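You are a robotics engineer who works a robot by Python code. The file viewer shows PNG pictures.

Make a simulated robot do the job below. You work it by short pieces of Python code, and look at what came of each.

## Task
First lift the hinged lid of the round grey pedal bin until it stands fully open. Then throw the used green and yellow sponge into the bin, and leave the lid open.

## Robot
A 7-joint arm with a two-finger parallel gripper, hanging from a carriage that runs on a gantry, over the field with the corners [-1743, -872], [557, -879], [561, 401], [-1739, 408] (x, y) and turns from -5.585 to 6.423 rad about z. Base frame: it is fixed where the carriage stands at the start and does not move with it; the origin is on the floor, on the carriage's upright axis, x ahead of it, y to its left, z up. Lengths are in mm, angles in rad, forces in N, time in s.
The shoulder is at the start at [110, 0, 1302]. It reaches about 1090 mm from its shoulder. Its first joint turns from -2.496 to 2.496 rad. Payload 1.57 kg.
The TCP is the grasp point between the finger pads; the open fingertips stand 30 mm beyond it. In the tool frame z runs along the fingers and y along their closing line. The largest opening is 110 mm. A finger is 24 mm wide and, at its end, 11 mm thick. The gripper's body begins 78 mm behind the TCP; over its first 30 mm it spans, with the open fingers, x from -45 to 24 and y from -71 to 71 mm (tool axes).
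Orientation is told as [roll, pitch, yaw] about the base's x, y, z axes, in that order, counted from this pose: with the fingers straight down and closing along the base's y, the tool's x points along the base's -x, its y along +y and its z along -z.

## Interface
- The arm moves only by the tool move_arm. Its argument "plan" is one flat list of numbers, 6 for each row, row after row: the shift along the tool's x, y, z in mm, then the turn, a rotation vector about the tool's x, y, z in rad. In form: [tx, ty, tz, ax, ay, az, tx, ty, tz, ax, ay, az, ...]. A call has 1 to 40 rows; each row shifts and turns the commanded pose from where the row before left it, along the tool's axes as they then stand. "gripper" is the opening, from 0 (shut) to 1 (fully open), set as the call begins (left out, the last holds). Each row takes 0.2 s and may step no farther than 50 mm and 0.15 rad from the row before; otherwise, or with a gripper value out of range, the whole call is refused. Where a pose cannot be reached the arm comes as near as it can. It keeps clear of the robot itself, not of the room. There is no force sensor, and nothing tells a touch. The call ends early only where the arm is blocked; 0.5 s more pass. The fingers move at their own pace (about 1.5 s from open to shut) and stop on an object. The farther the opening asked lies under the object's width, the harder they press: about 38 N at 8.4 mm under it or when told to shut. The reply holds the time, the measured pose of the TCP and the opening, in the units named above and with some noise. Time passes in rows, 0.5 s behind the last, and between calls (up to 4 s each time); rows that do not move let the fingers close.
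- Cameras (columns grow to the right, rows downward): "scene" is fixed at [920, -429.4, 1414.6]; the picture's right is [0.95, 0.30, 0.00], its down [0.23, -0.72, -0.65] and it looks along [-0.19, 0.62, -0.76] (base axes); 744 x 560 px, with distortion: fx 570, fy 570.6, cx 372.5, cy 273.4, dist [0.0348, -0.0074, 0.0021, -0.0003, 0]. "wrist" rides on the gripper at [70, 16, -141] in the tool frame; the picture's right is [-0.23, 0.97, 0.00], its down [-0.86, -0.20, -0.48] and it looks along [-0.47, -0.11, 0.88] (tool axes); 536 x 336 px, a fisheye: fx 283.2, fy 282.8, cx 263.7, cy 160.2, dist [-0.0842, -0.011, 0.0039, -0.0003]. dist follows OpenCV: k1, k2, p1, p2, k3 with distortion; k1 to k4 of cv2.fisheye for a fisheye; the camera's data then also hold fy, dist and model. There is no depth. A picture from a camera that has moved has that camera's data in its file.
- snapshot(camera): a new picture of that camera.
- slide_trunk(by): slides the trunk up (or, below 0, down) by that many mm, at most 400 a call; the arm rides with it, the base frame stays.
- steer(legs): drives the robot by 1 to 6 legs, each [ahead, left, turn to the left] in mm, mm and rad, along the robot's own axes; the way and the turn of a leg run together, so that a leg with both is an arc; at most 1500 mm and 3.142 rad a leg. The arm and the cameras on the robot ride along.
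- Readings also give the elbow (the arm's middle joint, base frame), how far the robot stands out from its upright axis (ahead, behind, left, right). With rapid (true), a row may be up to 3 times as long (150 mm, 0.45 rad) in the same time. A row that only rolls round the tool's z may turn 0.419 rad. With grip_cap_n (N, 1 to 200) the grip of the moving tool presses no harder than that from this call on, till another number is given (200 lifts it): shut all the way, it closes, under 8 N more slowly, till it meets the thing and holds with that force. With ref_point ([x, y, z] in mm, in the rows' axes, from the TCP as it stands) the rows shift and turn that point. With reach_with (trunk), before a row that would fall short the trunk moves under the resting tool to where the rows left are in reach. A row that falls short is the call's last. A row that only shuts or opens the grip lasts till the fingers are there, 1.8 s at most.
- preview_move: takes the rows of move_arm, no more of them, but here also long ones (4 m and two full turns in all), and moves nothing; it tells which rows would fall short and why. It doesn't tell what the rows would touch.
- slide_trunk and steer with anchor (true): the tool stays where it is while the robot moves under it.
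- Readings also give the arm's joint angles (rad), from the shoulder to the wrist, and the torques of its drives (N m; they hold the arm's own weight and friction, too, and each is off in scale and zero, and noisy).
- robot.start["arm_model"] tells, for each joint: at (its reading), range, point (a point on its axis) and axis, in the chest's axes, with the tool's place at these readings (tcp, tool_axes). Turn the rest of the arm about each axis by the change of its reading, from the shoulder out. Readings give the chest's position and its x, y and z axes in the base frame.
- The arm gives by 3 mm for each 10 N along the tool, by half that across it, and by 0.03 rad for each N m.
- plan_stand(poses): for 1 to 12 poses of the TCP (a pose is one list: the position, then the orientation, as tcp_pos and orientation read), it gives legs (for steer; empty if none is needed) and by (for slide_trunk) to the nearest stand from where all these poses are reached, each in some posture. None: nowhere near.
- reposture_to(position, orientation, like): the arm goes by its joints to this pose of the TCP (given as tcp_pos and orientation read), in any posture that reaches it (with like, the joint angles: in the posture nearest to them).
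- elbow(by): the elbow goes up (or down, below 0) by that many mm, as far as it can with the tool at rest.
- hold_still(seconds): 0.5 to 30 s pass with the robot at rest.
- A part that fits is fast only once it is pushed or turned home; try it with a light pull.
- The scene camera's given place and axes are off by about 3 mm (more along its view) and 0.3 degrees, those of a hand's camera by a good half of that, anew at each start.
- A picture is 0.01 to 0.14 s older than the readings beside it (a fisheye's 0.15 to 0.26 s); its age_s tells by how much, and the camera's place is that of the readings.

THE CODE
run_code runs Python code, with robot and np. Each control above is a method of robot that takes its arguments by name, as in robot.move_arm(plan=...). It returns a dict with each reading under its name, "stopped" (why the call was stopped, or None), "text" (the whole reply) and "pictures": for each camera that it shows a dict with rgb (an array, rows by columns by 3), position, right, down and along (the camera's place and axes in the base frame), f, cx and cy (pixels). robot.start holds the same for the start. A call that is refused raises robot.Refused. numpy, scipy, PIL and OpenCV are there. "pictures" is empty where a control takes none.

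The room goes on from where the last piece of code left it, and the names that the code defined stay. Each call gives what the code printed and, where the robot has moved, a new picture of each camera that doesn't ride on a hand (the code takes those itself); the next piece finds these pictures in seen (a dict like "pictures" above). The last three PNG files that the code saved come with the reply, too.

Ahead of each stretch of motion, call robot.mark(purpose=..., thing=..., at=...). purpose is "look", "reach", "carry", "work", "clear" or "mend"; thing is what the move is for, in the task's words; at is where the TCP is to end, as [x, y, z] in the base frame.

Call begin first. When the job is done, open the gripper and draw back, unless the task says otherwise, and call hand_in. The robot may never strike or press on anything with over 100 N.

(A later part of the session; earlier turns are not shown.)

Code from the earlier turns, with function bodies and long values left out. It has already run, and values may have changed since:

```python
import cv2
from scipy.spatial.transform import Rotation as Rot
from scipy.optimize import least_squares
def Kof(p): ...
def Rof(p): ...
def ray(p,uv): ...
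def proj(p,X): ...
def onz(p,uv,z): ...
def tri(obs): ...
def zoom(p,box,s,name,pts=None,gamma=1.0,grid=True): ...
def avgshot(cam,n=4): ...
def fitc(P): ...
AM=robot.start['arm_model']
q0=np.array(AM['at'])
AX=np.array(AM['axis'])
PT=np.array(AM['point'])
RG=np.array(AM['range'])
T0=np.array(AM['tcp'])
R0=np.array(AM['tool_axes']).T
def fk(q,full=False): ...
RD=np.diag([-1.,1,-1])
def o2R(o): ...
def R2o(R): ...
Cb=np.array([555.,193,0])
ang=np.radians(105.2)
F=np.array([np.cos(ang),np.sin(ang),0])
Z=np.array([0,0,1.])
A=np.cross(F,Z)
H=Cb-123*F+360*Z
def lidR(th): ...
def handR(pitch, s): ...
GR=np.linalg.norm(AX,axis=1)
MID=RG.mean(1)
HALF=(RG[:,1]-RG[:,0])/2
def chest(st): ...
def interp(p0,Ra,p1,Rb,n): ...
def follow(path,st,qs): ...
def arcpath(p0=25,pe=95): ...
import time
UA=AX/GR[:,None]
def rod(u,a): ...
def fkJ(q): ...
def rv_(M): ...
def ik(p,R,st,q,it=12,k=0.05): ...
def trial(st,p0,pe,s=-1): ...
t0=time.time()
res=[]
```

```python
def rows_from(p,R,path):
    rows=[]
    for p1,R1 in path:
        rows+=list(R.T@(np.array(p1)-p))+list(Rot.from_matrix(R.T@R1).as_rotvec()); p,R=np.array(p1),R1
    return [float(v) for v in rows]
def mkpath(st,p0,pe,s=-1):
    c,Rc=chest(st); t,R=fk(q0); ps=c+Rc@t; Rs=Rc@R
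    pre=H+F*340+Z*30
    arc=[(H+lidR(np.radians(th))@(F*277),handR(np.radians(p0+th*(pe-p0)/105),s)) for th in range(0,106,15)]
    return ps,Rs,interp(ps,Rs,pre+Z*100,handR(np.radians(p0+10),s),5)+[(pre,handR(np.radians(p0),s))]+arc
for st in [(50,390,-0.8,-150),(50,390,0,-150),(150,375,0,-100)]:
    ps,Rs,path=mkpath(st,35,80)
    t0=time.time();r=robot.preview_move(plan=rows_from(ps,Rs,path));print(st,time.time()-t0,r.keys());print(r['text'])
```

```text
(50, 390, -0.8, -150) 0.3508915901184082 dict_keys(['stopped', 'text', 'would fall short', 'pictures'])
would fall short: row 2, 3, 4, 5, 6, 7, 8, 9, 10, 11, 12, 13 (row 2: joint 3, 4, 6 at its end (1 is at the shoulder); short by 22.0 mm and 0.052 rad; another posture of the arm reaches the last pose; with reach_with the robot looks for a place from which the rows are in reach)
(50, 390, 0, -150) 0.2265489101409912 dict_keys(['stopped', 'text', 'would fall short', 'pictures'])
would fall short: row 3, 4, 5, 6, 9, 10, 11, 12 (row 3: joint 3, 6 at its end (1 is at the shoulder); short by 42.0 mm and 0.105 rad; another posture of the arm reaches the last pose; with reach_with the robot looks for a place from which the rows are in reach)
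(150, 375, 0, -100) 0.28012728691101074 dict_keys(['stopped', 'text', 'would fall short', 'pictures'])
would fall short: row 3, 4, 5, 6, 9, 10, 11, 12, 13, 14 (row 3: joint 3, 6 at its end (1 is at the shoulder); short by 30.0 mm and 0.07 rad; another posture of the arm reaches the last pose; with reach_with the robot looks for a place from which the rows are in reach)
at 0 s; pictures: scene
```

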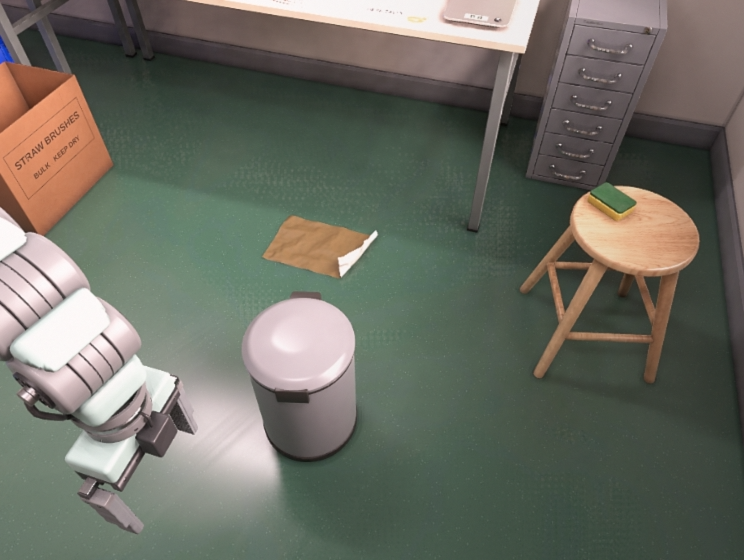

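```python
def handL(th,rho,gam):
    # attitude in the lid's frame: pitch rho down onto the lid, yaw gam toward +A (degrees)
    return lidR(np.radians(th))@Rot.from_rotvec(Z*np.radians(gam)).as_matrix()@handR(np.radians(rho),-1)
print(handL(0,0,30)[:,2]@A)
def arc2(r0,g0,re,ge,step=15):
    out=[]
    for th in range(0,106,step):
        k=th/105;R=handL(th,r0+(re-r0)*k,g0+(ge-g0)*k)
        out.append((H+lidR(np.radians(th))@(F*250)-R[:,2]*30,R))
    return out
qn=np.array([0,0.15,0.,0.2,0,-0.3,0])
res=[];t0=time.time()
for r0,g0,re,ge in [(35,0,-20,0),(35,0,-20,30),(35,20,-20,30),(35,20,-10,45),(35,30,-25,30),(35,30,-20,45)]:
  arc=arc2(r0,g0,re,ge);rr=[]
  for x in (-150,-75,0,75,150):
    for y in (200,300,390):
      for tr in (-150,-100):
        st=(x,y,0,tr);q,e0=ik(*arc[0],st,qn,it=30)
        if e0>3: continue
        Q,e=follow(arc,st,q)
        if e.max()<3: rr.append((round(np.abs((Q-MID)/HALF).max(),2),st,np.abs((Q-MID)/HALF).max(0),Q[0]))
  print((r0,g0,re,ge))
  for r in sorted(rr,key=lambda r:r[0])[:4]: print('   ',r)
print(time.time()-t0)
```

```text
0.49999999999999994
(35, 0, -20, 0)
    (np.float64(0.96), (75, 390, 0, -100), array([0.44, 0.29, 0.96, 0.84, 0.65, 0.95, 0.47]), array([-0.38,  0.05, -0.2 ,  0.17, -1.32, -0.51,  0.84]))
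    (np.float64(0.98), (0, 390, 0, -150), array([0.37, 0.48, 0.94, 0.64, 0.64, 0.98, 0.37]), array([-0.27,  0.09, -0.22,  0.18, -1.36, -0.52,  0.63]))
    (np.float64(0.99), (75, 390, 0, -150), array([0.48, 0.33, 0.95, 0.89, 0.67, 0.99, 0.5 ]), array([-0.17, -0.01, -0.35,  0.25, -1.69, -0.51,  0.53]))
(35, 0, -20, 30)
    (np.float64(0.96), (0, 390, 0, -150), array([0.5 , 0.21, 0.96, 0.94, 0.64, 0.95, 0.53]), array([-0.27,  0.09, -0.22,  0.18, -1.36, -0.52,  0.63]))
    (np.float64(0.99), (0, 300, 0, -150), array([0.41, 0.14, 0.94, 0.99, 0.5 , 0.98, 0.51]), array([-1.01,  0.12,  0.11,  0.19, -0.55, -0.57,  0.7 ]))
(35, 20, -20, 30)
    (np.float64(0.96), (-75, 390, 0, -150), array([0.4 , 0.39, 0.96, 0.82, 0.57, 0.88, 0.49]), array([-0.32,  0.07, -0.17,  0.21, -1.4 , -0.42,  0.38]))
    (np.float64(0.96), (0, 300, 0, -100), array([0.64, 0.14, 0.96, 0.87, 0.49, 0.71, 0.51]), array([-1.16,  0.05,  0.11,  0.18, -0.62, -0.48,  0.72]))
    (np.float64(0.98), (-75, 300, 0, -150), array([0.57, 0.4 , 0.98, 0.8 , 0.65, 0.67, 0.55]), array([-0.9 ,  0.12,  0.06,  0.16, -0.83, -0.46,  0.56]))
    (np.float64(0.98), (0, 390, 0, -100), array([0.49, 0.33, 0.97, 0.98, 0.58, 0.91, 0.57]), array([-0.44,  0.02, -0.14,  0.2 , -1.4 , -0.42,  0.61]))
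(35, 20, -10, 45)
    (np.float64(0.96), (-75, 390, 0, -150), array([0.49, 0.39, 0.96, 0.88, 0.57, 0.91, 0.55]), array([-0.32,  0.07, -0.17,  0.21, -1.4 , -0.42,  0.38]))
    (np.float64(0.96), (0, 300, 0, -100), array([0.69, 0.28, 0.96, 0.86, 0.27, 0.71, 0.6 ]), array([-1.16,  0.05,  0.11,  0.18, -0.62, -0.48,  0.72]))
    (np.float64(0.99), (-75, 300, 0, -150), array([0.61, 0.28, 0.99, 0.78, 0.53, 0.67, 0.53]), array([-0.9 ,  0.12,  0.06,  0.16, -0.83, -0.46,  0.56]))
(35, 30, -25, 30)
    (np.float64(0.96), (-75, 300, 0, -150), array([0.37, 0.21, 0.96, 0.91, 0.58, 0.88, 0.46]), array([-0.48,  0.07, -0.18,  0.21, -1.43, -0.43,  0.39]))
    (np.float64(0.97), (-75, 390, 0, -150), array([0.4 , 0.33, 0.97, 0.88, 0.58, 0.86, 0.53]), array([-0.22,  0.03, -0.22,  0.26, -1.55, -0.36,  0.18]))
(35, 30, -20, 45)
    (np.float64(0.99), (-75, 300, 0, -150), array([0.42, 0.23, 0.96, 0.99, 0.58, 0.89, 0.54]), array([-0.48,  0.07, -0.18,  0.21, -1.43, -0.43,  0.39]))
    (np.float64(1.0), (-75, 390, 0, -150), array([0.47, 0.29, 1.  , 0.93, 0.58, 0.87, 0.6 ]), array([-0.22,  0.03, -0.22,  0.26, -1.55, -0.36,  0.18]))
4.134980201721191
at 0 s; pictures: none, as the robot has not moved
```

```python
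from scipy.optimize import minimize
def optall(arc,st0,Q0,fixh=False):
    n=len(arc)
    def unpack(v): return (v[0]*300,v[1]*300,v[2],v[3]*300),v[4:4+7*n].reshape(n,7)/GR,v[-1]
    def eq(v):
        st,Q,m=unpack(v);c,Rc=chest(st);o=[]
        for (p,R),q in zip(arc,Q):
            t,Rq,J,P=fkJ(q);o+=list((c+Rc@t-p)/300)+list(rv_(Rc@Rq@R.T))
        return np.array(o)
    def eqj(v):
        st,Q,m=unpack(v);c,Rc=chest(st);M=np.zeros((6*n,len(v)))
        for i,q in enumerate(Q):
            t,Rq,J,P=fkJ(q)
            M[6*i:6*i+3,4+7*i:11+7*i]=Rc@J[:3]/300/GR;M[6*i+3:6*i+6,4+7*i:11+7*i]=Rc@J[3:]/300/GR
            M[6*i,0]=1;M[6*i+1,1]=1;M[6*i+2,3]=1;M[6*i:6*i+3,2]=np.cross(Z,Rc@t)/300;M[6*i+5,2]=1
        return M
    def ineq(v):
        st,Q,m=unpack(v);u=((Q-MID)/HALF).ravel();return np.r_[m-u,m+u]
    def cost(v):
        Qg=v[4:4+7*n].reshape(n,7);return v[-1]+0.05*(np.diff(Qg,axis=0)**2).sum()+0.01*v[2]**2
    v0=np.r_[st0[0]/300,st0[1]/300,st0[2],st0[3]/300,(Q0*GR).ravel(),1]
    b=[(-5,550/300),(-2,392/300),(-3,3),(-150/300,1)]+[(None,None)]*(7*n)+[(0,2)]
    r=minimize(cost,v0,method='SLSQP',bounds=b,constraints=[{'type':'eq','fun':eq,'jac':eqj},{'type':'ineq','fun':ineq}],options={'maxiter':80})
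    st,Q,m=unpack(r.x);return r.fun,m,np.array(st),Q,np.abs(eq(r.x)).max()
rng=np.random.default_rng(0);t0=time.time();BEST={}
for prof in [(35,0,-20,0),(35,15,-20,30)]:
    arc=arc2(*prof,step=35);rr=[]
    for k in range(14):
        st=(rng.uniform(-50,550),rng.uniform(100,390),rng.uniform(-2,0.5),-150)
        q,e=ik(*arc[0],st,MID+HALF*rng.uniform(-.6,.6,7),it=30);Q,e=follow(arc,st,q)
        r=optall(arc,st,Q)
        if r[4]<1e-3: rr.append(r)
    rr.sort(key=lambda r:r[0]);BEST[prof]=rr;print(prof)
    last=None
    for r in rr[:7]:
        if last is None or abs(r[0]-last)>0.005: print(round(r[0],3),round(r[1],2),r[2],'\n',r[3])
        last=r[0]
print(time.time()-t0)
```

```text
(35, 0, -20, 0)
1.291 1.0 [ 114.23  225.58   -0.06 -150.  ] 
 [[-0.84  0.15  0.   -0.06  2.2   0.36 -1.78]
 [ 0.19  0.26 -0.38 -0.25  1.62  0.39 -1.48]
 [ 1.01  0.38 -0.63 -0.3   1.76  0.27 -1.98]
 [ 1.4   0.4  -0.58 -0.24  2.31  0.19 -3.  ]]
1.306 1.0 [  63.67  294.99   -0.01 -150.  ] 
 [[-0.71  0.06 -0.16  0.27 -1.12 -0.62  0.61]
 [-0.42  0.05 -0.46  0.52 -1.69 -0.58 -0.48]
 [ 0.16  0.16 -0.63  0.56 -1.79 -0.59 -1.24]
 [ 1.    0.21 -0.63  0.34 -1.18 -0.68 -1.07]]
1.378 1.09 [ 217.63  274.48    0.07 -150.  ] 
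 [[ 1.77 -0.23 -0.21  0.06 -0.33  0.42 -2.14]
 [ 1.72 -0.12 -0.37 -0.23  0.22  0.64 -2.39]
 [ 2.04 -0.01 -0.63 -0.31  0.95  0.57 -2.58]
 [ 2.13  0.19 -0.68 -0.18  1.81  0.35 -3.27]]
1.403 1.15 [ 185.31  392.      0.85 -150.  ] 
 [[ 1.15 -0.13 -0.08  0.33  1.71  0.28  3.46]
 [ 1.18 -0.08 -0.04  0.5   2.51  0.45  2.53]
 [ 1.5   0.11 -0.01  0.45  2.89  0.6   2.14]
 [ 1.64  0.26  0.05  0.17  3.17  0.47  2.02]]
1.452 1.19 [ 155.96  250.16    0.   -146.87] 
 [[-0.65  0.16 -0.27 -0.   -1.   -0.55  1.39]
 [-0.06  0.33 -0.59 -0.27 -0.89 -0.41  1.83]
 [ 0.47  0.49 -0.75 -0.38 -0.88 -0.16  1.65]
 [ 0.67  0.52 -0.37 -0.39 -1.51 -0.03  1.33]]
(35, 15, -20, 30)
1.158 0.89 [  14.69  275.28   -0.   -150.  ] 
 [[-0.44  0.15 -0.02 -0.02  1.72  0.34 -1.98]
 [ 0.5   0.27 -0.38 -0.22  1.12  0.37 -1.69]
 [ 1.22  0.4  -0.56 -0.24  1.18  0.16 -1.85]
 [ 0.97  0.48 -0.13 -0.24  1.3  -0.1  -2.04]]
1.173 0.84 [ 68.96 390.62  -0.01 -78.33] 
 [[-1.39  0.03  0.16  0.06 -0.4  -0.36  1.04]
 [-1.6   0.07  0.35 -0.22 -0.3   0.08  1.08]
 [-1.17 -0.01  0.53 -0.22 -0.58  0.34  1.2 ]
 [-0.26  0.14  0.53 -0.03 -1.39  0.32  1.5 ]]
1.206 0.88 [ 79.98 375.89  -0.   -85.4 ] 
 [[-1.44  0.05  0.15  0.04 -0.4  -0.35  1.08]
 [-1.73  0.05  0.33 -0.24 -0.37  0.09  1.29]
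 [-1.56 -0.14  0.42 -0.24 -0.34  0.38  1.57]
 [-1.22 -0.36  0.51  0.02  0.01  0.31  2.01]]
1.252 0.87 [443.62 392.     0.95 -71.72] 
 [[ 1.15 -0.28 -0.15  0.16 -2.49 -0.42  1.53]
 [ 1.89 -0.35  0.17  0.46 -2.49  0.02  1.44]
 [ 2.14 -0.14  0.42  0.51 -2.11  0.32  1.84]
 [ 1.89  0.05  0.39  0.29 -1.86  0.43  1.7 ]]
1.26 0.97 [ -42.96  392.      0.22 -145.41] 
 [[-0.93 -0.07  0.36  0.34 -0.08 -0.57  0.57]
 [-0.17 -0.04  0.61  0.61  0.54 -0.66  0.5 ]
 [ 0.48  0.14  0.46  0.59  0.91 -0.64 -0.02]
 [ 0.71  0.28  0.27  0.32  0.75 -0.57 -0.67]]
1.314 1.0 [ 131.9   275.09   -0.01 -149.72] 
 [[ 1.96 -0.25 -0.21  0.05 -0.71  0.35 -2.34]
 [ 1.81 -0.11 -0.38 -0.24  0.01  0.52 -2.67]
 [ 2.09  0.03 -0.63 -0.3   0.76  0.38 -2.63]
 [ 2.07  0.27 -0.63 -0.23  1.8   0.1  -3.  ]]
1.363 1.14 [  69.67  392.      0.31 -150.  ] 
 [[ 0.39 -0.08 -0.06  0.3   1.76  0.27  3.43]
 [ 0.52 -0.08 -0.05  0.48  2.65  0.35  2.51]
 [ 0.96  0.07 -0.12  0.46  3.05  0.5   2.12]
 [ 1.32  0.21 -0.16  0.23  3.27  0.41  2.16]]
5.62685489654541
at 0 s; pictures: none, as the robot has not moved
```

```python
t0=time.time()
for prof in [(35,30,0,45),(35,45,0,45),(35,45,0,60),(30,60,0,60),(35,30,0,80),(30,90,0,90)]:
    arc=arc2(*prof,step=35);rr=[]
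    for k in range(12):
        st=(rng.uniform(-200,200),rng.uniform(0,390),rng.uniform(-.5,0.5),-150)
        q,e=ik(*arc[0],st,qn+HALF*rng.uniform(-.4,.4,7),it=30);Q,e=follow(arc,st,q)
        r=optall(arc,st,Q)
        if r[4]<1e-3: rr.append(r)
    rr.sort(key=lambda r:r[0]);BEST[prof]=rr;print(prof)
    last=None;n=0
    for r in rr:
        if (last is None or abs(r[0]-last)>0.005) and n<2: print(round(r[0],3),round(r[1],2),r[2],'\n',r[3]);n+=1
        last=r[0]
print(time.time()-t0)
```

```text
(35, 30, 0, 45)
1.023 0.72 [ -54.42  311.55   -0.08 -150.  ] 
 [[-0.27  0.15 -0.05  0.    1.35  0.29 -2.15]
 [ 0.82  0.24 -0.44 -0.16  0.85  0.25 -2.08]
 [ 1.12  0.42 -0.43 -0.16  0.78 -0.06 -1.62]
 [ 0.88  0.39 -0.06  0.    0.84 -0.39 -1.34]]
1.154 0.81 [ -89.19  294.31   -0.   -150.  ] 
 [[-1.14  0.12  0.17  0.08 -0.74 -0.35  0.68]
 [-1.31  0.22  0.49 -0.17 -0.6   0.05  0.65]
 [-0.66  0.37  0.51 -0.21 -1.19  0.21  0.72]
 [ 0.2   0.34  0.19 -0.05 -1.79  0.29  1.54]]
(35, 45, 0, 45)
1.095 0.79 [-116.37  235.69    0.   -150.  ] 
 [[-1.25  0.1   0.2   0.09 -0.75 -0.31  0.6 ]
 [-1.39  0.21  0.49 -0.15 -0.45  0.06  0.54]
 [-0.76  0.36  0.49 -0.2  -1.04  0.21  0.7 ]
 [ 0.    0.35  0.24 -0.08 -1.68  0.28  1.51]]
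1.137 0.84 [ -22.76  205.26   -0.04 -130.83] 
 [[-1.7   0.08  0.22  0.03 -0.57 -0.31  0.86]
 [-2.06  0.05  0.44 -0.2  -0.4   0.1   1.26]
 [-1.83 -0.13  0.51 -0.22 -0.23  0.39  1.72]
 [-1.53 -0.33  0.53 -0.01  0.33  0.36  2.12]]
(35, 45, 0, 60)
1.071 0.73 [-128.87  264.41   -0.   -150.  ] 
 [[-1.22  0.09  0.21  0.1  -0.74 -0.3   0.58]
 [-1.11  0.26  0.46 -0.16 -0.3   0.12  0.07]
 [-0.61  0.33  0.46 -0.17 -0.93  0.28  0.58]
 [ 0.13  0.31  0.19 -0.02 -1.42  0.29  1.39]]
1.076 0.81 [ -44.76  207.34    0.01 -144.5 ] 
 [[-1.65  0.08  0.25  0.03 -0.5  -0.29  0.78]
 [-1.98  0.02  0.46 -0.2  -0.29  0.13  1.15]
 [-1.74 -0.14  0.51 -0.2  -0.02  0.37  1.6 ]
 [-1.49 -0.32  0.51 -0.03  0.58  0.32  1.94]]
(30, 60, 0, 60)
1.027 0.79 [ -64.94  140.34    0.26 -150.  ] 
 [[-1.65 -0.    0.3   0.07 -0.41 -0.29  0.79]
 [-1.95 -0.04  0.44 -0.17 -0.07  0.08  1.16]
 [-1.65 -0.14  0.49 -0.2   0.07  0.32  1.63]
 [-1.36 -0.31  0.5  -0.04  0.54  0.31  2.02]]
1.098 0.7 [-113.97  242.41   -0.   -150.  ] 
 [[-0.21  0.15 -0.03  0.03  0.85  0.21 -2.1 ]
 [ 0.46  0.3  -0.29 -0.16  0.28  0.22 -1.47]
 [ 0.89  0.39 -0.44 -0.16 -0.35  0.09 -0.39]
 [ 0.69  0.37 -0.18 -0.11 -1.39  0.19  1.08]]
(35, 30, 0, 80)
1.053 0.77 [ 460.03  336.84   -0.22 -131.68] 
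 [[ 1.89 -0.27  0.2   0.31 -1.3   0.35 -1.  ]
 [ 1.81 -0.3   0.41  0.53 -1.7   0.39  0.32]
 [ 1.37 -0.17  0.48  0.54 -1.24  0.46  1.24]
 [ 0.88 -0.07  0.47  0.33 -0.75  0.52  1.46]]
1.148 0.79 [ -78.14  294.66    0.   -150.  ] 
 [[-1.27  0.11  0.22  0.07 -0.6  -0.34  0.69]
 [-1.22  0.21  0.49 -0.2  -0.3   0.17  0.23]
 [-0.58  0.25  0.49 -0.17 -0.76  0.4   0.52]
 [ 0.16  0.24  0.24  0.02 -0.95  0.37  1.17]]
(30, 90, 0, 90)
0.587 0.44 [-143.8   246.64   -0.   -150.  ] 
 [[-0.66 -0.02  0.1   0.29 -1.09 -0.09 -0.11]
 [-0.54 -0.08  0.25  0.38 -1.25 -0.01  0.83]
 [-0.11  0.01  0.2   0.37 -1.17  0.12  1.21]
 [ 0.17  0.17  0.15  0.17 -0.9   0.25  1.31]]
0.744 0.61 [-124.31  192.04    0.   -150.  ] 
 [[-0.13 -0.01 -0.08  0.39  0.09 -0.16 -1.85]
 [ 0.19 -0.02  0.05  0.46  1.01 -0.27 -1.85]
 [ 0.57  0.03  0.02  0.38  1.5  -0.33 -1.82]
 [ 0.81  0.12 -0.04  0.19  1.76 -0.36 -1.84]]
17.807408094406128
at 0 s; pictures: none, as the robot has not moved
```

```python
def sideR(th,beta,s):
    # fingers along +A, pitched beta onto the lid's plane; tool x = s*radial
    b=np.radians(beta); z=A*np.cos(b)-Z*np.sin(b); x=s*F
    return lidR(np.radians(th))@np.c_[x,np.cross(z,x),z]
def lidP(th,r,a,n): return H+lidR(np.radians(th))@(F*r+A*a+Z*n)
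def sidepath(st,s,b0,be=0):
    c,Rc=chest(st); t,R=fk(q0); ps=c+Rc@t; Rs=Rc@R
    Rh=sideR(0,b0,s); hook=lidP(0,263,-25,5); pre=hook-Rh[:,2]*80
    arc=[(lidP(th,260,-25,5),sideR(th,b0+(be-b0)*min(1,th/45),s)) for th in range(0,111,10)]
    return ps,Rs,interp(ps,Rs,pre,Rh,8)+arc
for s in (1,-1):
  for st in [(0,0,0,-155),(0,0,0.4,-155),(-60,120,0,-155),(-120,220,0,-155),(-60,220,0,-155)]:
    for b0 in (30,):
        ps,Rs,path=sidepath(st,s,b0)
        r=robot.preview_move(plan=rows_from(ps,Rs,path));print(s,st,b0,r['text'][:200])
        Q,e=follow(path,st,q0);print('     ',e.max().round(1),np.abs((Q[8:]-MID)/HALF).max(0),Q[8],Q[-1])
```

```text
1 (0, 0, 0, -155) 30 every row is in reach
      78.5 [0.54 0.46 0.69 1.   0.52 0.49 1.  ] [-1.32 -0.01 -0.01  0.33 -1.12 -0.33  3.  ] [ 0.37 -0.06  0.15  0.53  1.3  -0.19  2.59]
1 (0, 0, 0.4, -155) 30 would fall short: row 20 (row 20: joint 3, 7 at its end (1 is at the shoulder); short by 17.0 mm and 0.07 rad; another posture of the arm reaches the last pose; with reach_with the robot looks for a p
      51.9 [0.38 0.47 0.64 1.   0.5  0.48 1.  ] [-0.92 -0.04  0.02  0.37 -1.02 -0.33  3.  ] [ 0.58 -0.04  0.4   0.5   1.43 -0.07  2.88]
1 (-60, 120, 0, -155) 30 would fall short: row 19, 20 (row 19: joint 3, 7 at its end (1 is at the shoulder); short by 25.0 mm and 0.087 rad; another posture of the arm reaches the last pose; with reach_with the robot looks fo
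      74.5 [0.27 0.42 0.85 0.92 0.47 0.3  1.  ] [-0.2  -0.03 -0.31  0.35 -0.77 -0.09  1.73] [ 0.05 -0.02  0.54  0.46  1.32 -0.03  3.  ]
1 (-120, 220, 0, -155) 30 would fall short: row 17, 18, 19, 20 (row 17: joint 3, 7 at its end (1 is at the shoulder); short by 5.0 mm and 0.017 rad; another posture of the arm reaches the last pose; with reach_with the robot l
      212.6 [0.12 0.31 0.99 0.68 0.41 0.25 1.  ] [-0.29 -0.02  0.    0.4  -0.03 -0.17  1.62] [-0.11 -0.02  0.62  0.4   1.06  0.    3.  ]
1 (-60, 220, 0, -155) 30 would fall short: row 18, 19, 20 (row 18: joint 3, 7 at its end (1 is at the shoulder); short by 47.0 mm and 0.175 rad; another posture of the arm reaches the last pose; with reach_with the robot look
      178.6 [0.1  0.41 1.   0.78 0.44 0.27 1.  ] [-0.25 -0.08 -0.04  0.46 -0.02 -0.18  1.5 ] [ 0.   -0.05  0.63  0.43  1.16  0.02  3.  ]
-1 (0, 0, 0, -155) 30 every row is in reach
      50.2 [0.88 0.67 0.56 0.82 0.53 0.79 0.71] [-2.17 -0.14  0.35  0.31 -0.26 -0.43  0.61] [-0.44 -0.15  0.14  0.49 -1.5  -0.09  2.12]
-1 (0, 0, 0.4, -155) 30 would fall short: row 20 (row 20: joint 3, 7 at its end (1 is at the shoulder); short by 18.0 mm and 0.07 rad; another posture of the arm reaches the last pose; with reach_with the robot looks for a p
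      11.4 [0.69 0.83 0.76 0.79 0.56 0.78 1.  ] [-1.69 -0.18  0.34  0.36 -0.32 -0.46  0.62] [-0.5  -0.33  0.48  0.41 -1.43 -0.37  3.  ]
-1 (-60, 120, 0, -155) 30 would fall short: row 19, 20 (row 19: joint 3, 7 at its end (1 is at the shoulder); short by 25.0 mm and 0.087 rad; another posture of the arm reaches the last pose; with reach_with the robot looks fo
      121.0 [0.77 1.   0.91 0.66 0.57 0.64 1.  ] [-1.89 -0.2   0.32  0.35 -0.49 -0.39  0.64] [-1.22 -0.42  0.51  0.35 -1.15 -0.44  3.  ]
-1 (-120, 220, 0, -155) 30 every row is in reach
      0.0 [0.33 0.38 0.65 0.67 0.38 0.33 0.48] [-0.8  -0.05  0.1   0.32 -1.04 -0.14 -0.09] [-0.11  0.1   0.34  0.2  -0.52  0.23  1.45]
-1 (-60, 220, 0, -155) 30 every row is in reach
      181.5 [0.64 1.   0.87 0.51 0.55 0.67 1.  ] [-1.57 -0.22  0.24  0.37 -0.84 -0.33  0.59] [-1.43 -0.42  0.37  0.3  -1.19 -0.46  3.  ]
at 0 s; pictures: scene
```

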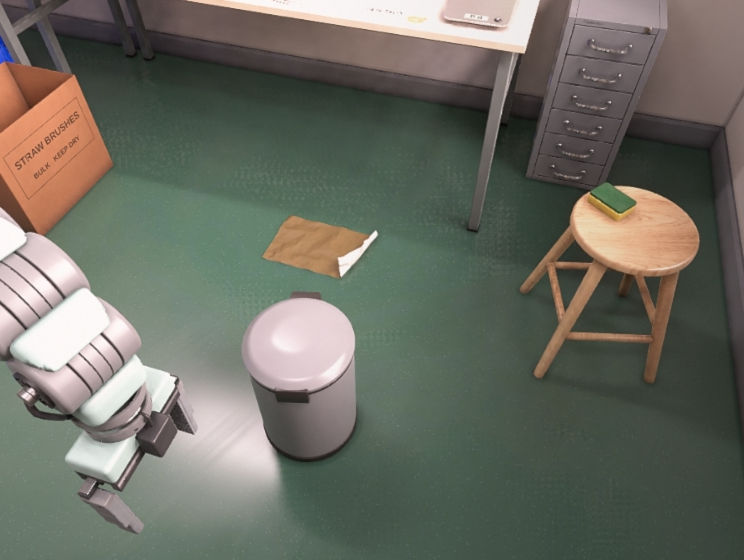

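```python
def sidepath(st,s,b0,be=0,thb=45,thmax=120):
    c,Rc=chest(st); t,R=fk(q0); ps=c+Rc@t; Rs=Rc@R
    Rh=sideR(0,b0,s); hook=lidP(0,263,-25,5); pre=hook-Rh[:,2]*80
    arc=[(lidP(th,260,-25,5),sideR(th,b0+(be-b0)*min(1,th/thb),s)) for th in range(0,thmax+1,5)]
    return ps,Rs,interp(ps,Rs,pre,Rh,14)+arc
for s in (1,-1):
  for st in [(0,0,0,-150),(0,0,0,-120),(-120,220,0,-150),(-150,150,0,-150),(-100,0,0,-150)]:
    for b0,be in ((30,0),(20,0),(25,10)):
        ps,Rs,path=sidepath(st,s,b0,be)
        r=robot.preview_move(plan=rows_from(ps,Rs,path));print(s,st,b0,be,r['text'][:150])
```

```text
1 (0, 0, 0, -150) 30 0 would fall short: row 38, 39 (row 38: joint 3, 7 at its end (1 is at the shoulder); short by 12.0 mm and 0.052 rad; another posture of the arm reaches
1 (0, 0, 0, -150) 20 0 would fall short: row 38, 39 (row 38: joint 3, 7 at its end (1 is at the shoulder); short by 12.0 mm and 0.052 rad; another posture of the arm reaches
1 (0, 0, 0, -150) 25 10 would fall short: row 36, 37, 38, 39 (row 36: joint 3, 7 at its end (1 is at the shoulder); short by 18.0 mm and 0.07 rad; another posture of the arm 
1 (0, 0, 0, -120) 30 0 would fall short: row 38, 39 (row 38: joint 7 at its end (1 is at the shoulder); short by 16.0 mm and 0.052 rad; another posture of the arm reaches th
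1 (0, 0, 0, -120) 20 0 would fall short: row 38, 39 (row 38: joint 7 at its end (1 is at the shoulder); short by 16.0 mm and 0.052 rad; another posture of the arm reaches th
1 (0, 0, 0, -120) 25 10 would fall short: row 37, 38, 39 (row 37: joint 2, 7 at its end (1 is at the shoulder); short by 11.0 mm and 0.07 rad; another posture of the arm reac
1 (-120, 220, 0, -150) 30 0 would fall short: row 32, 33, 34, 35, 36, 37, 38, 39 (row 32: joint 3, 7 at its end (1 is at the shoulder); short by 24.0 mm and 0.087 rad; another po
1 (-120, 220, 0, -150) 20 0 would fall short: row 32, 33, 34, 35, 36, 37, 38, 39 (row 32: joint 3, 7 at its end (1 is at the shoulder); short by 24.0 mm and 0.087 rad; another po
1 (-120, 220, 0, -150) 25 10 would fall short: row 29, 30, 31, 32, 33, 34, 35, 36, 37, 38, 39 (row 29: joint 3, 7 at its end (1 is at the shoulder); short by 17.0 mm and 0.07 rad;
1 (-150, 150, 0, -150) 30 0 would fall short: row 33, 34, 35, 36, 37, 38, 39 (row 33: joint 3, 7 at its end (1 is at the shoulder); short by 12.0 mm and 0.052 rad; another postur
1 (-150, 150, 0, -150) 20 0 would fall short: row 33, 34, 35, 36, 37, 38, 39 (row 33: joint 3, 7 at its end (1 is at the shoulder); short by 12.0 mm and 0.052 rad; another postur
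1 (-150, 150, 0, -150) 25 10 would fall short: row 30, 31, 32, 33, 34, 35, 36, 37, 38, 39 (row 30: joint 3, 7 at its end (1 is at the shoulder); short by 5.0 mm and 0.017 rad; ano
1 (-100, 0, 0, -150) 30 0 would fall short: row 37, 38, 39 (row 37: joint 3, 7 at its end (1 is at the shoulder); short by 9.0 mm and 0.035 rad; another posture of the arm reac
1 (-100, 0, 0, -150) 20 0 would fall short: row 37, 38, 39 (row 37: joint 3, 7 at its end (1 is at the shoulder); short by 9.0 mm and 0.035 rad; another posture of the arm reac
1 (-100, 0, 0, -150) 25 10 would fall short: row 35, 36, 37, 38, 39 (row 35: joint 3, 7 at its end (1 is at the shoulder); short by 14.0 mm and 0.052 rad; another posture of the
-1 (0, 0, 0, -150) 30 0 would fall short: row 38, 39 (row 38: joint 3, 7 at its end (1 is at the shoulder); short by 12.0 mm and 0.052 rad; another posture of the arm reaches
-1 (0, 0, 0, -150) 20 0 would fall short: row 38, 39 (row 38: joint 3, 7 at its end (1 is at the shoulder); short by 11.0 mm and 0.035 rad; another posture of the arm reaches
-1 (0, 0, 0, -150) 25 10 would fall short: row 36, 37, 38, 39 (row 36: joint 3, 7 at its end (1 is at the shoulder); short by 18.0 mm and 0.07 rad; another posture of the arm 
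-1 (0, 0, 0, -120) 30 0 would fall short: row 38, 39 (row 38: joint 7 at its end (1 is at the shoulder); short by 13.0 mm and 0.052 rad; another posture of the arm reaches th
-1 (0, 0, 0, -120) 20 0 would fall short: row 38, 39 (row 38: joint 7 at its end (1 is at the shoulder); short by 13.0 mm and 0.052 rad; another posture of the arm reaches th
-1 (0, 0, 0, -120) 25 10 would fall short: row 37, 38, 39 (row 37: joint 2, 7 at its end (1 is at the shoulder); short by 11.0 mm and 0.07 rad; another posture of the arm reac
-1 (-120, 220, 0, -150) 30 0 every row is in reach
-1 (-120, 220, 0, -150) 20 0 every row is in reach
-1 (-120, 220, 0, -150) 25 10 would fall short: row 39 (row 39: the arm can't take that pose from this posture; short by 8.0 mm and 0.035 rad; the last pose is in reach with the tr
-1 (-150, 150, 0, -150) 30 0 every row is in reach
-1 (-150, 150, 0, -150) 20 0 would fall short: row 33, 34, 35, 36, 37, 38, 39 (row 33: joint 3, 7 at its end (1 is at the shoulder); short by 12.0 mm and 0.052 rad; another postur
-1 (-150, 150, 0, -150) 25 10 would fall short: row 30, 31, 32, 33, 34, 35, 36, 37, 38, 39 (row 30: joint 3, 7 at its end (1 is at the shoulder); short by 5.0 mm and 0.017 rad; ano
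-1 (-100, 0, 0, -150) 30 0 would fall short: row 37, 38, 39 (row 37: joint 3, 7 at its end (1 is at the shoulder); short by 9.0 mm and 0.035 rad; another posture of the arm reac
-1 (-100, 0, 0, -150) 20 0 would fall short: row 37, 38, 39 (row 37: joint 3, 7 at its end (1 is at the shoulder); short by 9.0 mm and 0.035 rad; another posture of the arm reac
-1 (-100, 0, 0, -150) 25 10 would fall short: row 35, 36, 37, 38, 39 (row 35: joint 3, 7 at its end (1 is at the shoulder); short by 14.0 mm and 0.052 rad; another posture of the
at 0 s; pictures: scene
```

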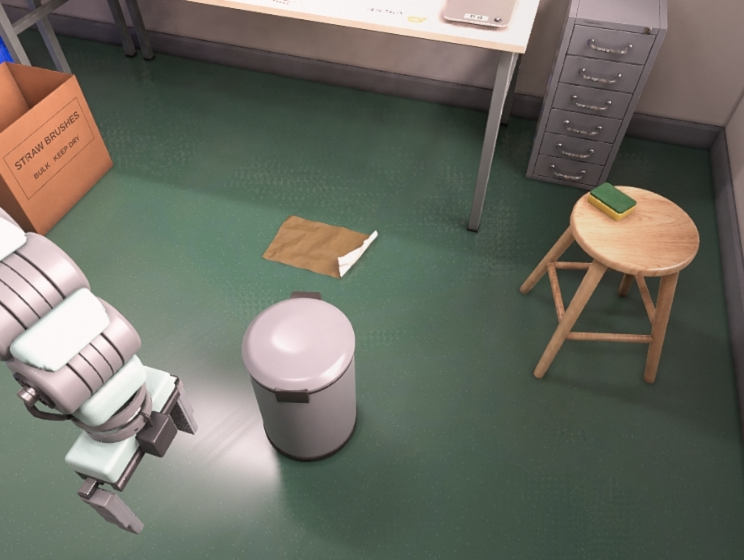

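```python
def chain(q,L,full=False):
    z0,L2,g23,L3,g34,L4,g46,L6,gt=L
    ex,ey,ez=np.eye(3)
    seq=[(0,0,-ez),(z0,1,-ey),(L2,1,-ey),(L2,1,-ey),(g23,2,-ex),(L3,2,-ex),(g34,3,-ey),(L4,3,-ey),(L4,3,-ey),(L4,3,-ey),(g46/2,4,-ez),(g46/2,5,-ey),(L6,5,-ey),(L6,5,-ey),(60,6,-ez)]
    R=np.eye(3);p=np.array([110.,0,85]);Wv=np.zeros((7,3));M=np.zeros((7,3));pts=[]
    for d,j,u in seq:
        p=p-R[:,2]*d;w=R@u;Wv[j]+=w;M[j]+=np.cross(p,w);pts.append(p);R=R@rod(u,q[j])
    p=p-R[:,2]*(gt-60)
    return p,R@RD,Wv,M,np.array(pts+[p])
L0=np.array([100,60,60,60,100,50,150,50,200.])
print(chain(q0,L0)[2]-AX)
def fL(L):
    p,R,Wv,M,pts=chain(q0,L);return np.r_[p-T0,((M-np.cross(PT,AX))/GR[:,None]).ravel(),0.001*(L-L0)]
r=least_squares(fL,L0);Lf=r.x;print(Lf,np.abs(r.fun).max())
p,R,Wv,M,pts=chain(q0,Lf);print(pts+[0,0,1216.1],chain(np.zeros(7),Lf)[0])
```

```text
[[ 0.  0.  0.]
 [ 0.  0.  0.]
 [-0. -0.  0.]
 [ 0. -0.  0.]
 [ 0. -0. -0.]
 [ 0. -0. -0.]
 [-0.  0.  0.]]
[ 73.89  98.89  10.46 124.61 -37.66 119.25  54.11  40.38 223.1 ] 48.74790233337347
[[ 110.      0.   1301.1 ]
 [ 110.      0.   1227.21]
 [ 131.58    4.08 1130.79]
 [ 173.65   12.04 1041.65]
 [ 180.05   13.25 1033.47]
 [ 255.68  -45.52  953.75]
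 [ 241.34  -12.13  963.66]
 [ 311.22 -108.37  954.99]
 [ 399.67 -186.99  969.77]
 [ 499.19 -241.3  1006.74]
 [ 522.37 -247.07 1019.45]
 [ 545.54 -252.83 1032.15]
 [ 583.97 -262.39 1024.23]
 [ 608.82 -268.56  993.  ]
 [ 608.82 -268.56  933.  ]
 [ 608.82 -268.54  769.9 ]] [ 110.      0.   -999.81]
at 0 s; pictures: none, as the robot has not moved
```

```python
ex,ey,ez=np.eye(3)
SEQ=[(0,-ez),(1,-ey),(1,-ey),(1,-ey),(2,-ex),(2,-ex),(3,-ey),(3,-ey),(3,-ey),(3,-ey),(4,-ez),(5,-ey),(5,-ey),(5,-ey),(6,-ez)]
def chain(q,D,off=np.zeros((15,2))):
    R=np.eye(3);p=np.array([110.,0,85]);Wv=np.zeros((7,3));M=np.zeros((7,3));pts=[]
    for d,o,(j,u) in zip(np.r_[0,D[:14]],off,SEQ):
        p=p-R[:,2]*d+R[:,:2]@o;w=R@u;Wv[j]+=w;M[j]+=np.cross(p,w);pts.append(p);R=R@rod(u,q[j])
    p=p-R[:,2]*D[14]
    return p,R@RD,Wv,M,np.array(pts+[p])
D0=np.full(15,65.);D0[14]=173
def fD(D):
    p,R,Wv,M,pts=chain(q0,D);return np.r_[p-T0,((M-np.cross(PT,AX))/GR[:,None]).ravel(),0.003*(D-D0)]
r=least_squares(fD,D0);print(r.x,r.x.sum(),r.fun[:24].round(1))
print(chain(q0,r.x)[4])
r=least_squares(fD,D0,bounds=(0,400));print(r.x,r.x.sum(),r.fun[:24].round(1))
```

```text
[ -100.78   640.64  -363.66   109.89    90.09 -1505.35  2880.27   203.46 -2789.47   700.46   700.46   528.09  -408.29   150.49   258.49] 1094.7952283663062 [  0.7   2.8   0.    0.    0.    0.    0.8   0.1   0.3  -4.1 -17.5   9.1   0.6   0.9   1.   -2.4 -15.2  -2.5   0.    0.    0.1  -2.7   0.7   0.1]
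[[  110.       0.      85.  ]
 [  110.       0.     185.78]
 [  249.78    26.44  -438.87]
 [   95.05    -2.83  -111.07]
 [  162.25     9.88  -197.09]
 [  216.93   -32.6   -254.73]
 [ -355.95  1301.96   141.29]
 [ 1331.76 -1022.65   -67.98]
 [ 1482.66 -1156.77   -42.77]
 [ -845.27   113.73  -907.47]
 [ -245.21   -35.55  -578.41]
 [  354.85  -184.83  -249.34]
 [  857.37  -309.79  -352.99]
 [  606.18  -247.36   -37.22]
 [  606.19  -247.34  -187.71]
 [  606.2   -247.31  -446.2 ]]
[ 35.09 199.77   0.    57.75  98.16   0.    69.93 213.62   0.    43.86  43.46  90.76   0.    65.08 172.85] 1090.3338002105243 [  3.6 -18.6  -0.    0.    0.    0.   41.5   7.8  13.1  -5.4  -2.8   7.3  24.5  46.4  44.7 -19.2 -43.6  15.2  10.6  -2.6  21.7  18.6   3.6   0.1]
at 0 s; pictures: none, as the robot has not moved
```

```python
Dm=np.array([85,65,65,65,65,65,65,65,65,65,60,65,65,60,173.])
p,R,Wv,M,pts=chain(q0,Dm);print(p-T0,pts[[0,3,5,9,10,13,14]]-PT)
def fkJ(q):
    p,R,Wv,M,pts=chain(q,Dm)
    return p,R,np.r_[(np.cross(Wv,p)+M).T,300*Wv.T],pts
def fk(q): return fkJ(q)[:2]
for s,st in [(-1,(0,0,0,-150)),(1,(0,0,0,-150)),(-1,(-120,220,0,-150))]:
    ps,Rs,path=sidepath(st,s,30,0)
    Q,e=follow(path,st,q0);print(s,st,e.max());print(Q[[3,8,13,14,18,22,26,30,34,38]])
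```

```text
[-0.25  0.41  0.85] [[ 0.    0.    0.  ]
 [-0.06  0.01  0.23]
 [-0.26  0.08  0.47]
 [-0.68  0.44  0.36]
 [-0.8   0.49  0.29]
 [-0.26  0.38  0.85]
 [-0.25  0.39  0.85]]
-1 (0, 0, 0, -150) 64.94900145114488
[[ 0.09  0.05  0.55  0.58  1.02 -0.6   0.07]
 [-0.67 -0.14  0.47  0.6   0.12 -0.52  0.16]
 [-1.85 -0.12  0.29  0.41 -0.49 -0.49  0.28]
 [-1.85 -0.06  0.31  0.3  -0.48 -0.38  0.34]
 [-1.64 -0.11  0.27  0.38 -0.88 -0.39  0.67]
 [-1.48 -0.13  0.23  0.41 -1.21 -0.41  1.04]
 [-1.16 -0.18  0.28  0.48 -1.21 -0.37  1.3 ]
 [-0.68 -0.2   0.4   0.51 -1.16 -0.26  1.73]
 [-0.32 -0.18  0.47  0.48 -1.46 -0.16  2.51]
 [-0.88 -0.29  0.63  0.39 -1.12 -0.34  3.  ]]
1 (0, 0, 0, -150) 64.96264999922006
[[ 0.19  0.08  0.52  0.5   1.34 -0.58  0.62]
 [-0.1  -0.13  0.35  0.59  0.61 -0.37  1.39]
 [-0.71 -0.09 -0.29  0.37 -1.66 -0.16  2.85]
 [-0.72 -0.01 -0.16  0.3  -1.53 -0.18  3.  ]
 [ 0.02 -0.15 -0.41  0.35 -1.55  0.12  2.51]
 [-0.13 -0.15 -0.34  0.38 -1.03  0.15  2.57]
 [-0.38 -0.15 -0.19  0.47 -0.34  0.05  2.62]
 [-0.23 -0.16  0.04  0.52  0.51 -0.    2.52]
 [-0.17 -0.16  0.37  0.49  1.36  0.08  2.63]
 [-0.88 -0.29  0.63  0.39  2.02  0.34  3.  ]]
-1 (-120, 220, 0, -150) 3.3985921694365303e-07
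[[ 0.09  0.07  0.53  0.52  0.97 -0.58 -0.16]
 [-0.13 -0.1   0.44  0.55  0.35 -0.38 -0.42]
 [-0.61 -0.14  0.24  0.42 -0.51 -0.14 -0.43]
 [-0.61 -0.04  0.2   0.31 -0.64 -0.07 -0.39]
 [-0.33 -0.07  0.19  0.35 -0.58  0.04 -0.27]
 [-0.12 -0.07  0.16  0.37 -0.43  0.11 -0.16]
 [-0.07 -0.07  0.29  0.39 -0.2   0.09  0.24]
 [-0.09 -0.05  0.44  0.35 -0.    0.14  0.7 ]
 [-0.2   0.    0.49  0.22 -0.05  0.25  1.2 ]
 [ 0.04  0.21  0.39  0.01 -0.67  0.45  1.5 ]]
at 0 s; pictures: none, as the robot has not moved
```

```python
def arc3(r0,g0,re,ge,thb=50,step=10,thmax=110):
    out=[]
    for th in range(0,thmax+1,step):
        k=min(1,th/thb);R=handL(th,r0+(re-r0)*k,g0+(ge-g0)*th/110)
        out.append((H+lidR(np.radians(th))@(F*258)-R[:,2]*25,R))
    return out
def trial(st,arc):
    c,Rc=chest(st); t,R=fk(q0); ps=c+Rc@t; Rs=Rc@R
    path=interp(ps,Rs,arc[0][0]-arc[0][1][:,2]*80,arc[0][1],8)+arc
    Q,e=follow(path,st,q0);return Q,e,rows_from(ps,Rs,path)
t0=time.time()
for prof in [(20,90,0,90),(20,90,0,70),(20,75,0,75),(20,60,0,60),(10,90,0,70)]:
    arc=arc3(*prof);rr=[]
    for st in [(0,0,0,-150),(0,0,0,-100),(-100,0,0,-150),(-100,150,0,-150),(-200,200,0,-150),(-100,280,0,-150)]:
        Q,e,rows=trial(st,arc)
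        print(prof,st,e.max().round(1),np.abs((Q[8:]-MID)/HALF).max(0),'|',robot.preview_move(plan=rows)['text'][:70])
print(time.time()-t0)
```

```text
(20, 90, 0, 90) (0, 0, 0, -150) 0.0 [0.84 0.61 0.88 0.71 0.52 0.66 0.98] | every row is in reach
(20, 90, 0, 90) (0, 0, 0, -100) 0.0 [0.85 0.69 0.8  0.59 0.45 0.65 0.98] | every row is in reach
(20, 90, 0, 90) (-100, 0, 0, -150) 15.2 [0.77 0.58 0.98 0.54 0.49 0.53 1.  ] | would fall short: row 20 (row 20: joint 3, 7 at its end (1 is at the s
(20, 90, 0, 90) (-100, 150, 0, -150) 119.1 [0.6  1.   1.   0.49 0.55 0.62 1.  ] | would fall short: row 19, 20 (row 19: joint 3, 7 at its end (1 is at t
(20, 90, 0, 90) (-200, 200, 0, -150) 0.0 [0.15 0.18 0.29 0.35 0.47 0.47 0.5 ] | every row is in reach
(20, 90, 0, 90) (-100, 280, 0, -150) 0.0 [0.05 0.36 0.79 0.42 0.28 0.64 0.48] | every row is in reach
(20, 90, 0, 70) (0, 0, 0, -150) 0.0 [0.84 0.55 0.96 0.91 0.47 0.69 0.35] | every row is in reach
(20, 90, 0, 70) (0, 0, 0, -100) 0.0 [0.85 0.57 0.97 0.79 0.37 0.66 0.49] | every row is in reach
(20, 90, 0, 70) (-100, 0, 0, -150) 0.0 [0.77 0.41 0.96 0.73 0.53 0.56 0.36] | every row is in reach
(20, 90, 0, 70) (-100, 150, 0, -150) 0.5 [0.54 0.48 1.   0.68 0.73 0.37 0.38] | every row is in reach
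(20, 90, 0, 70) (-200, 200, 0, -150) 0.0 [0.28 0.22 0.29 0.53 0.8  0.55 0.73] | every row is in reach
(20, 90, 0, 70) (-100, 280, 0, -150) 0.0 [0.04 0.4  0.99 0.57 0.34 0.61 0.63] | every row is in reach
(20, 75, 0, 75) (0, 0, 0, -150) 0.0 [0.87 0.54 0.98 0.91 0.29 0.78 0.34] | every row is in reach
(20, 75, 0, 75) (0, 0, 0, -100) 511.3 [1.   0.43 1.   1.   0.82 0.59 1.  ] | would fall short: row 9 (row 9: the arm is stretched; short by 15.0 mm
(20, 75, 0, 75) (-100, 0, 0, -150) 0.0 [0.75 0.4  0.97 0.73 0.51 0.62 0.35] | every row is in reach
(20, 75, 0, 75) (-100, 150, 0, -150) 23.7 [0.7  0.51 1.   0.71 0.32 0.57 0.62] | would fall short: row 18 (row 18: joint 3 at its end (1 is at the shou
(20, 75, 0, 75) (-200, 200, 0, -150) 14.2 [0.6  0.39 1.   0.44 0.45 0.53 0.59] | would fall short: row 17 (row 17: joint 3 at its end (1 is at the shou
(20, 75, 0, 75) (-100, 280, 0, -150) 0.0 [0.5  0.54 0.99 0.6  0.36 0.59 0.6 ] | every row is in reach
(20, 60, 0, 60) (0, 0, 0, -150) 25.2 [0.5  0.46 0.24 1.   0.5  0.68 0.3 ] | would fall short: row 9, 17, 18, 19, 20 (row 9: the arm can't take tha
(20, 60, 0, 60) (0, 0, 0, -100) 47.3 [0.49 0.47 0.24 0.93 0.51 0.65 0.31] | would fall short: row 8, 9, 10 (row 8: the arm can't take that pose fr
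(20, 60, 0, 60) (-100, 0, 0, -150) 32.0 [0.39 0.27 0.44 0.85 0.55 0.75 0.25] | would fall short: row 9, 10 (row 9: the arm can't take that pose from 
(20, 60, 0, 60) (-100, 150, 0, -150) 0.0 [0.75 0.43 0.77 0.86 0.56 0.71 0.23] | every row is in reach
(20, 60, 0, 60) (-200, 200, 0, -150) 0.0 [0.59 0.32 0.83 0.59 0.54 0.57 0.3 ] | every row is in reach
(20, 60, 0, 60) (-100, 280, 0, -150) 0.0 [0.64 0.52 0.91 0.79 0.58 0.66 0.32] | every row is in reach
(10, 90, 0, 70) (0, 0, 0, -150) 0.0 [0.87 0.55 0.96 0.91 0.47 0.68 0.34] | every row is in reach
(10, 90, 0, 70) (0, 0, 0, -100) 21.3 [0.42 0.52 0.97 0.8  0.8  0.56 0.41] | would fall short: row 9, 10 (row 9: the arm is stretched; short by 51.
(10, 90, 0, 70) (-100, 0, 0, -150) 1.1 [0.59 0.37 0.95 0.74 0.86 0.53 0.44] | every row is in reach
(10, 90, 0, 70) (-100, 150, 0, -150) 0.6 [0.64 0.49 1.   0.68 0.73 0.45 0.39] | every row is in reach
(10, 90, 0, 70) (-200, 200, 0, -150) 9.9 [0.27 0.23 0.33 0.53 1.   0.54 0.73] | would fall short: row 9 (row 9: joint 5 at its end (1 is at the should
(10, 90, 0, 70) (-100, 280, 0, -150) 0.0 [0.2  0.4  0.97 0.58 0.39 0.61 0.63] | every row is in reach
10.458245515823364
at 0 s; pictures: scene
```

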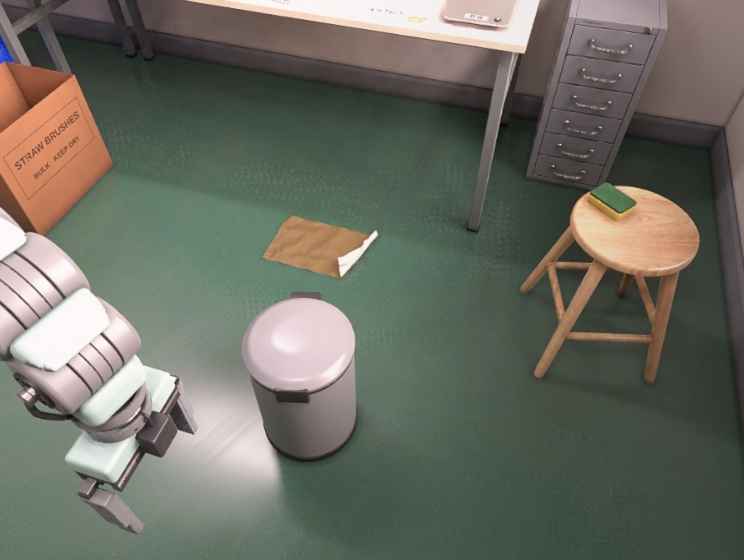

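```python
def downR(yaw,tilt=0,tdir=0):
    R=o2R([0,0,yaw]); ax=np.array([np.sin(tdir),-np.cos(tdir),0])
    return Rot.from_rotvec(ax*tilt).as_matrix()@R
SP=np.array([1162,742,486.]); ys=np.radians(-37)
print(downR(ys,0.2,0.5))
def bestik(p,R,st,n=8):
    best=None
    for k in range(n):
        q,e=ik(p,R,st,q0 if k==0 else MID+HALF*rng.uniform(-.6,.6,7),it=40)
        sc=(e>1)*10+e/100+np.abs((q-MID)/HALF).max()
        if best is None or sc<best[0]: best=(sc,e,q)
    return round(best[1],1),best[2]
for st in [(550,392,0.5,-150),(550,392,0.0,-150),(550,392,0.3,-100),(550,392,0.5,-50),(500,350,0.5,-150)]:
    print(st,'sponge',bestik(SP,downR(ys),st),'drop',bestik([548,215,450],downR(ys),st))
print(robot.plan_stand(poses=[list(SP)+[0,0,ys]])['text'])
print(robot.plan_stand(poses=[list(SP)+[0,0,ys],[548,215,450,0,0,ys]])['text'])
for st,prof in [((0,0,0,-150),(20,90,0,82)),((-200,200,0,-150),(20,90,0,90))]:
    Q,e,rows=trial(st,arc3(*prof));print(st,robot.preview_move(plan=rows)['text'][:70]);print(Q[[8,11,14,17,19]])
    c,Rc=chest(st)
    for i in (8,19): print((chain(Q[i],Dm)[4][[3,5,7,9,11,13,15]]@Rc.T+c).round(0).tolist())
```

```text
[[-0.79  0.59  0.17]
 [ 0.61  0.79  0.1 ]
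 [-0.08  0.18 -0.98]]
(550, 392, 0.5, -150) sponge (np.float64(0.0), array([ 0.54,  0.5 , -0.38, -0.13, -0.06, -0.33,  1.41])) drop (np.float64(27.2), array([ 2.46, -0.07,  0.63,  0.62,  1.22, -0.56, -0.5 ]))
(550, 392, 0.0, -150) sponge (np.float64(0.0), array([-0.06,  0.35, -0.36,  0.09, -0.34, -0.5 ,  1.37])) drop (np.float64(34.5), array([ 2.37, -0.1 ,  0.63,  0.65,  1.17, -0.57, -0.7 ]))
(550, 392, 0.3, -100) sponge (np.float64(0.0), array([ 0.23,  0.33, -0.3 ,  0.07, -0.32, -0.46,  1.31])) drop (np.float64(0.0), array([ 2.25, -0.12,  0.57,  0.58,  1.02, -0.53, -0.63]))
(550, 392, 0.5, -50) sponge (np.float64(0.0), array([ 0.04,  0.36, -0.04,  0.01, -0.04, -0.38,  1.19])) drop (np.float64(0.0), array([ 2.07, -0.13,  0.54,  0.5 , -2.17,  0.47,  2.6 ]))
(500, 350, 0.5, -150) sponge (np.float64(11.5), array([-0.07,  0.4 ,  0.02,  0.05,  0.  , -0.46,  1.17])) drop (np.float64(22.5), array([ 2.46, -0.11,  0.63,  0.65, -1.98,  0.56,  2.78]))
legs: [[561.1, 397.8, 0.0]]
by: -100.0
legs: [[561.1, 397.8, 0.0]]
by: -100.0
(0, 0, 0, -150) every row is in reach
[[-2.07 -0.06  0.29  0.24 -0.65 -0.41  0.61]
 [-1.71 -0.13  0.28  0.39 -0.95 -0.45  0.91]
 [-1.23 -0.18  0.32  0.5  -1.01 -0.42  1.23]
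 [-0.3  -0.19  0.48  0.55 -0.82 -0.18  1.68]
 [ 0.07 -0.13  0.44  0.49 -0.83  0.02  1.96]]
[[116.0, -11.0, 937.0], [143.0, -22.0, 812.0], [206.0, 7.0, 703.0], [230.0, 83.0, 601.0], [221.0, 180.0, 523.0], [286.0, 260.0, 448.0], [497.0, 317.0, 369.0]]
[[84.0, 2.0, 939.0], [34.0, -23.0, 825.0], [26.0, -116.0, 740.0], [123.0, -154.0, 669.0], [243.0, -125.0, 653.0], [367.0, -90.0, 636.0], [587.0, -18.0, 606.0]]
(-200, 200, 0, -150) every row is in reach
[[ 0.38  0.07 -0.18  0.15 -1.11  0.14 -1.07]
 [ 0.18  0.02 -0.06  0.29 -1.32  0.17  0.03]
 [ 0.18  0.03  0.04  0.34 -1.24  0.16  0.78]
 [ 0.26  0.1   0.17  0.29 -1.11  0.22  1.39]
 [ 0.37  0.19  0.16  0.16 -1.04  0.32  1.51]]
[[-78.0, 195.0, 937.0], [-50.0, 197.0, 810.0], [-2.0, 227.0, 694.0], [79.0, 242.0, 593.0], [175.0, 243.0, 513.0], [286.0, 260.0, 448.0], [497.0, 317.0, 369.0]]
[[-56.0, 187.0, 942.0], [5.0, 152.0, 833.0], [60.0, 87.0, 735.0], [143.0, 14.0, 667.0], [237.0, -57.0, 626.0], [361.0, -78.0, 602.0], [586.0, -17.0, 602.0]]
at 0 s; pictures: scene
```

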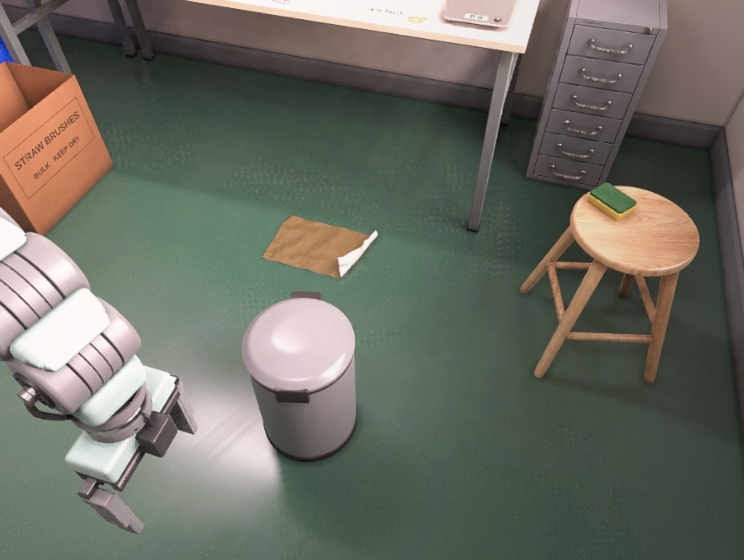

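```python
from scipy.spatial.transform import Slerp
def pose(r): return np.array(r['tcp_pos'],float),o2R(r['orientation'])
def resample(fun,vmax=45,wmax=0.135,ease=True):
    # fun(u)->(p,R), u in 0..1 ; even steps with soft start and stop
    us=np.linspace(0,1,201);PS=[fun(u) for u in us]
    d=[max(np.linalg.norm(PS[i+1][0]-PS[i][0])/vmax,np.linalg.norm(rv_(PS[i][1].T@PS[i+1][1]))/wmax) for i in range(200)]
    s=np.r_[0,np.cumsum(d)];tot=s[-1]
    n=max(1,int(np.ceil(tot)))
    while True:
        w=np.ones(n)
        if ease and n>=3: w[0]=.55;w[-1]=.45
        if ease and n>=7: w[0]=.4;w[1]=.8;w[-2]=.7;w[-1]=.3
        if w.sum()>=tot: break
        n+=1
    return [fun(float(np.interp(x,s,us))) for x in np.cumsum(w)/w.sum()*tot]
def bez(pts,Ra,Rb,rot=lambda u:u):
    pts=[np.array(p,float) for p in pts];rv=Rot.from_matrix(Ra.T@Rb).as_rotvec()
    def f(u):
        P=pts
        while len(P)>1: P=[a*(1-u)+b*u for a,b in zip(P[:-1],P[1:])]
        return P[0],Ra@Rot.from_rotvec(rv*rot(u)).as_matrix()
    return f
def show(r): print(r['stopped']);print(r['text'])
def go(path,**kw):
    global CMD,LAST
    r=robot.move_arm(plan=rows_from(*CMD,path),**kw);CMD=path[-1];LAST=r
    p,R=pose(r);show(r);print('off',(p-CMD[0]).round(1),np.round(rv_(R@CMD[1].T),3).tolist())
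    return r
Rh=sideR(0,20,-1); hook=lidP(0,263,-25,6); pre=hook-Rh[:,2]*80
ps,Rs=pose(robot.start);ps=ps-Z*140
path=resample(bez([ps,[500,0,600],pre-Rh[:,2]*30+Z*110,pre],Rs,Rh))
arcT=[(lidP(th,260,-25,5),handL(th,20*max(0,1-th/50),90-8*th/110)) for th in range(0,116,10)]
txt=robot.preview_move(plan=rows_from(ps,Rs,path+arcT))['text'];print(len(path),txt,pre)
Q,e=follow(path+arcT,(0,0,0,-140),q0);print(e.max(),np.abs((Q[4:]-MID)/HALF).max(0))
if txt.startswith('every'):
    robot.mark(purpose='reach',thing='lid of the pedal bin',at=[float(v) for v in pre])
    r=robot.slide_trunk(by=-140);show(r)
    CMD=pose(r)
    path=resample(bez([CMD[0],[500,0,600],pre-Rh[:,2]*30+Z*110,pre],CMD[1],Rh))
    go(path,gripper=0.42)
    W1=avgshot('wrist');zoom(W1,(0,0,536,336),2,'a.png',grid=False)
```

```text
19 would fall short: row 6, 7, 8, 9, 10, 11, 12, 13, 14, 15, 16, 17, 18, 19, 20, 21, 22, 23, 24, 25, 26, 27, 28, 29, 30, 31 (row 6: joint 3, 4 at its end (1 is at the shoulder); short by 16.0 mm and 0.052 rad; another posture of the arm reaches the last pose; with reach_with the robot looks for a place from which the rows are in reach) [421.62 301.84 393.36]
119.57058788629014 [0.86 0.59 1.   1.   0.42 0.97 0.7 ]
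at 0 s; pictures: scene
```

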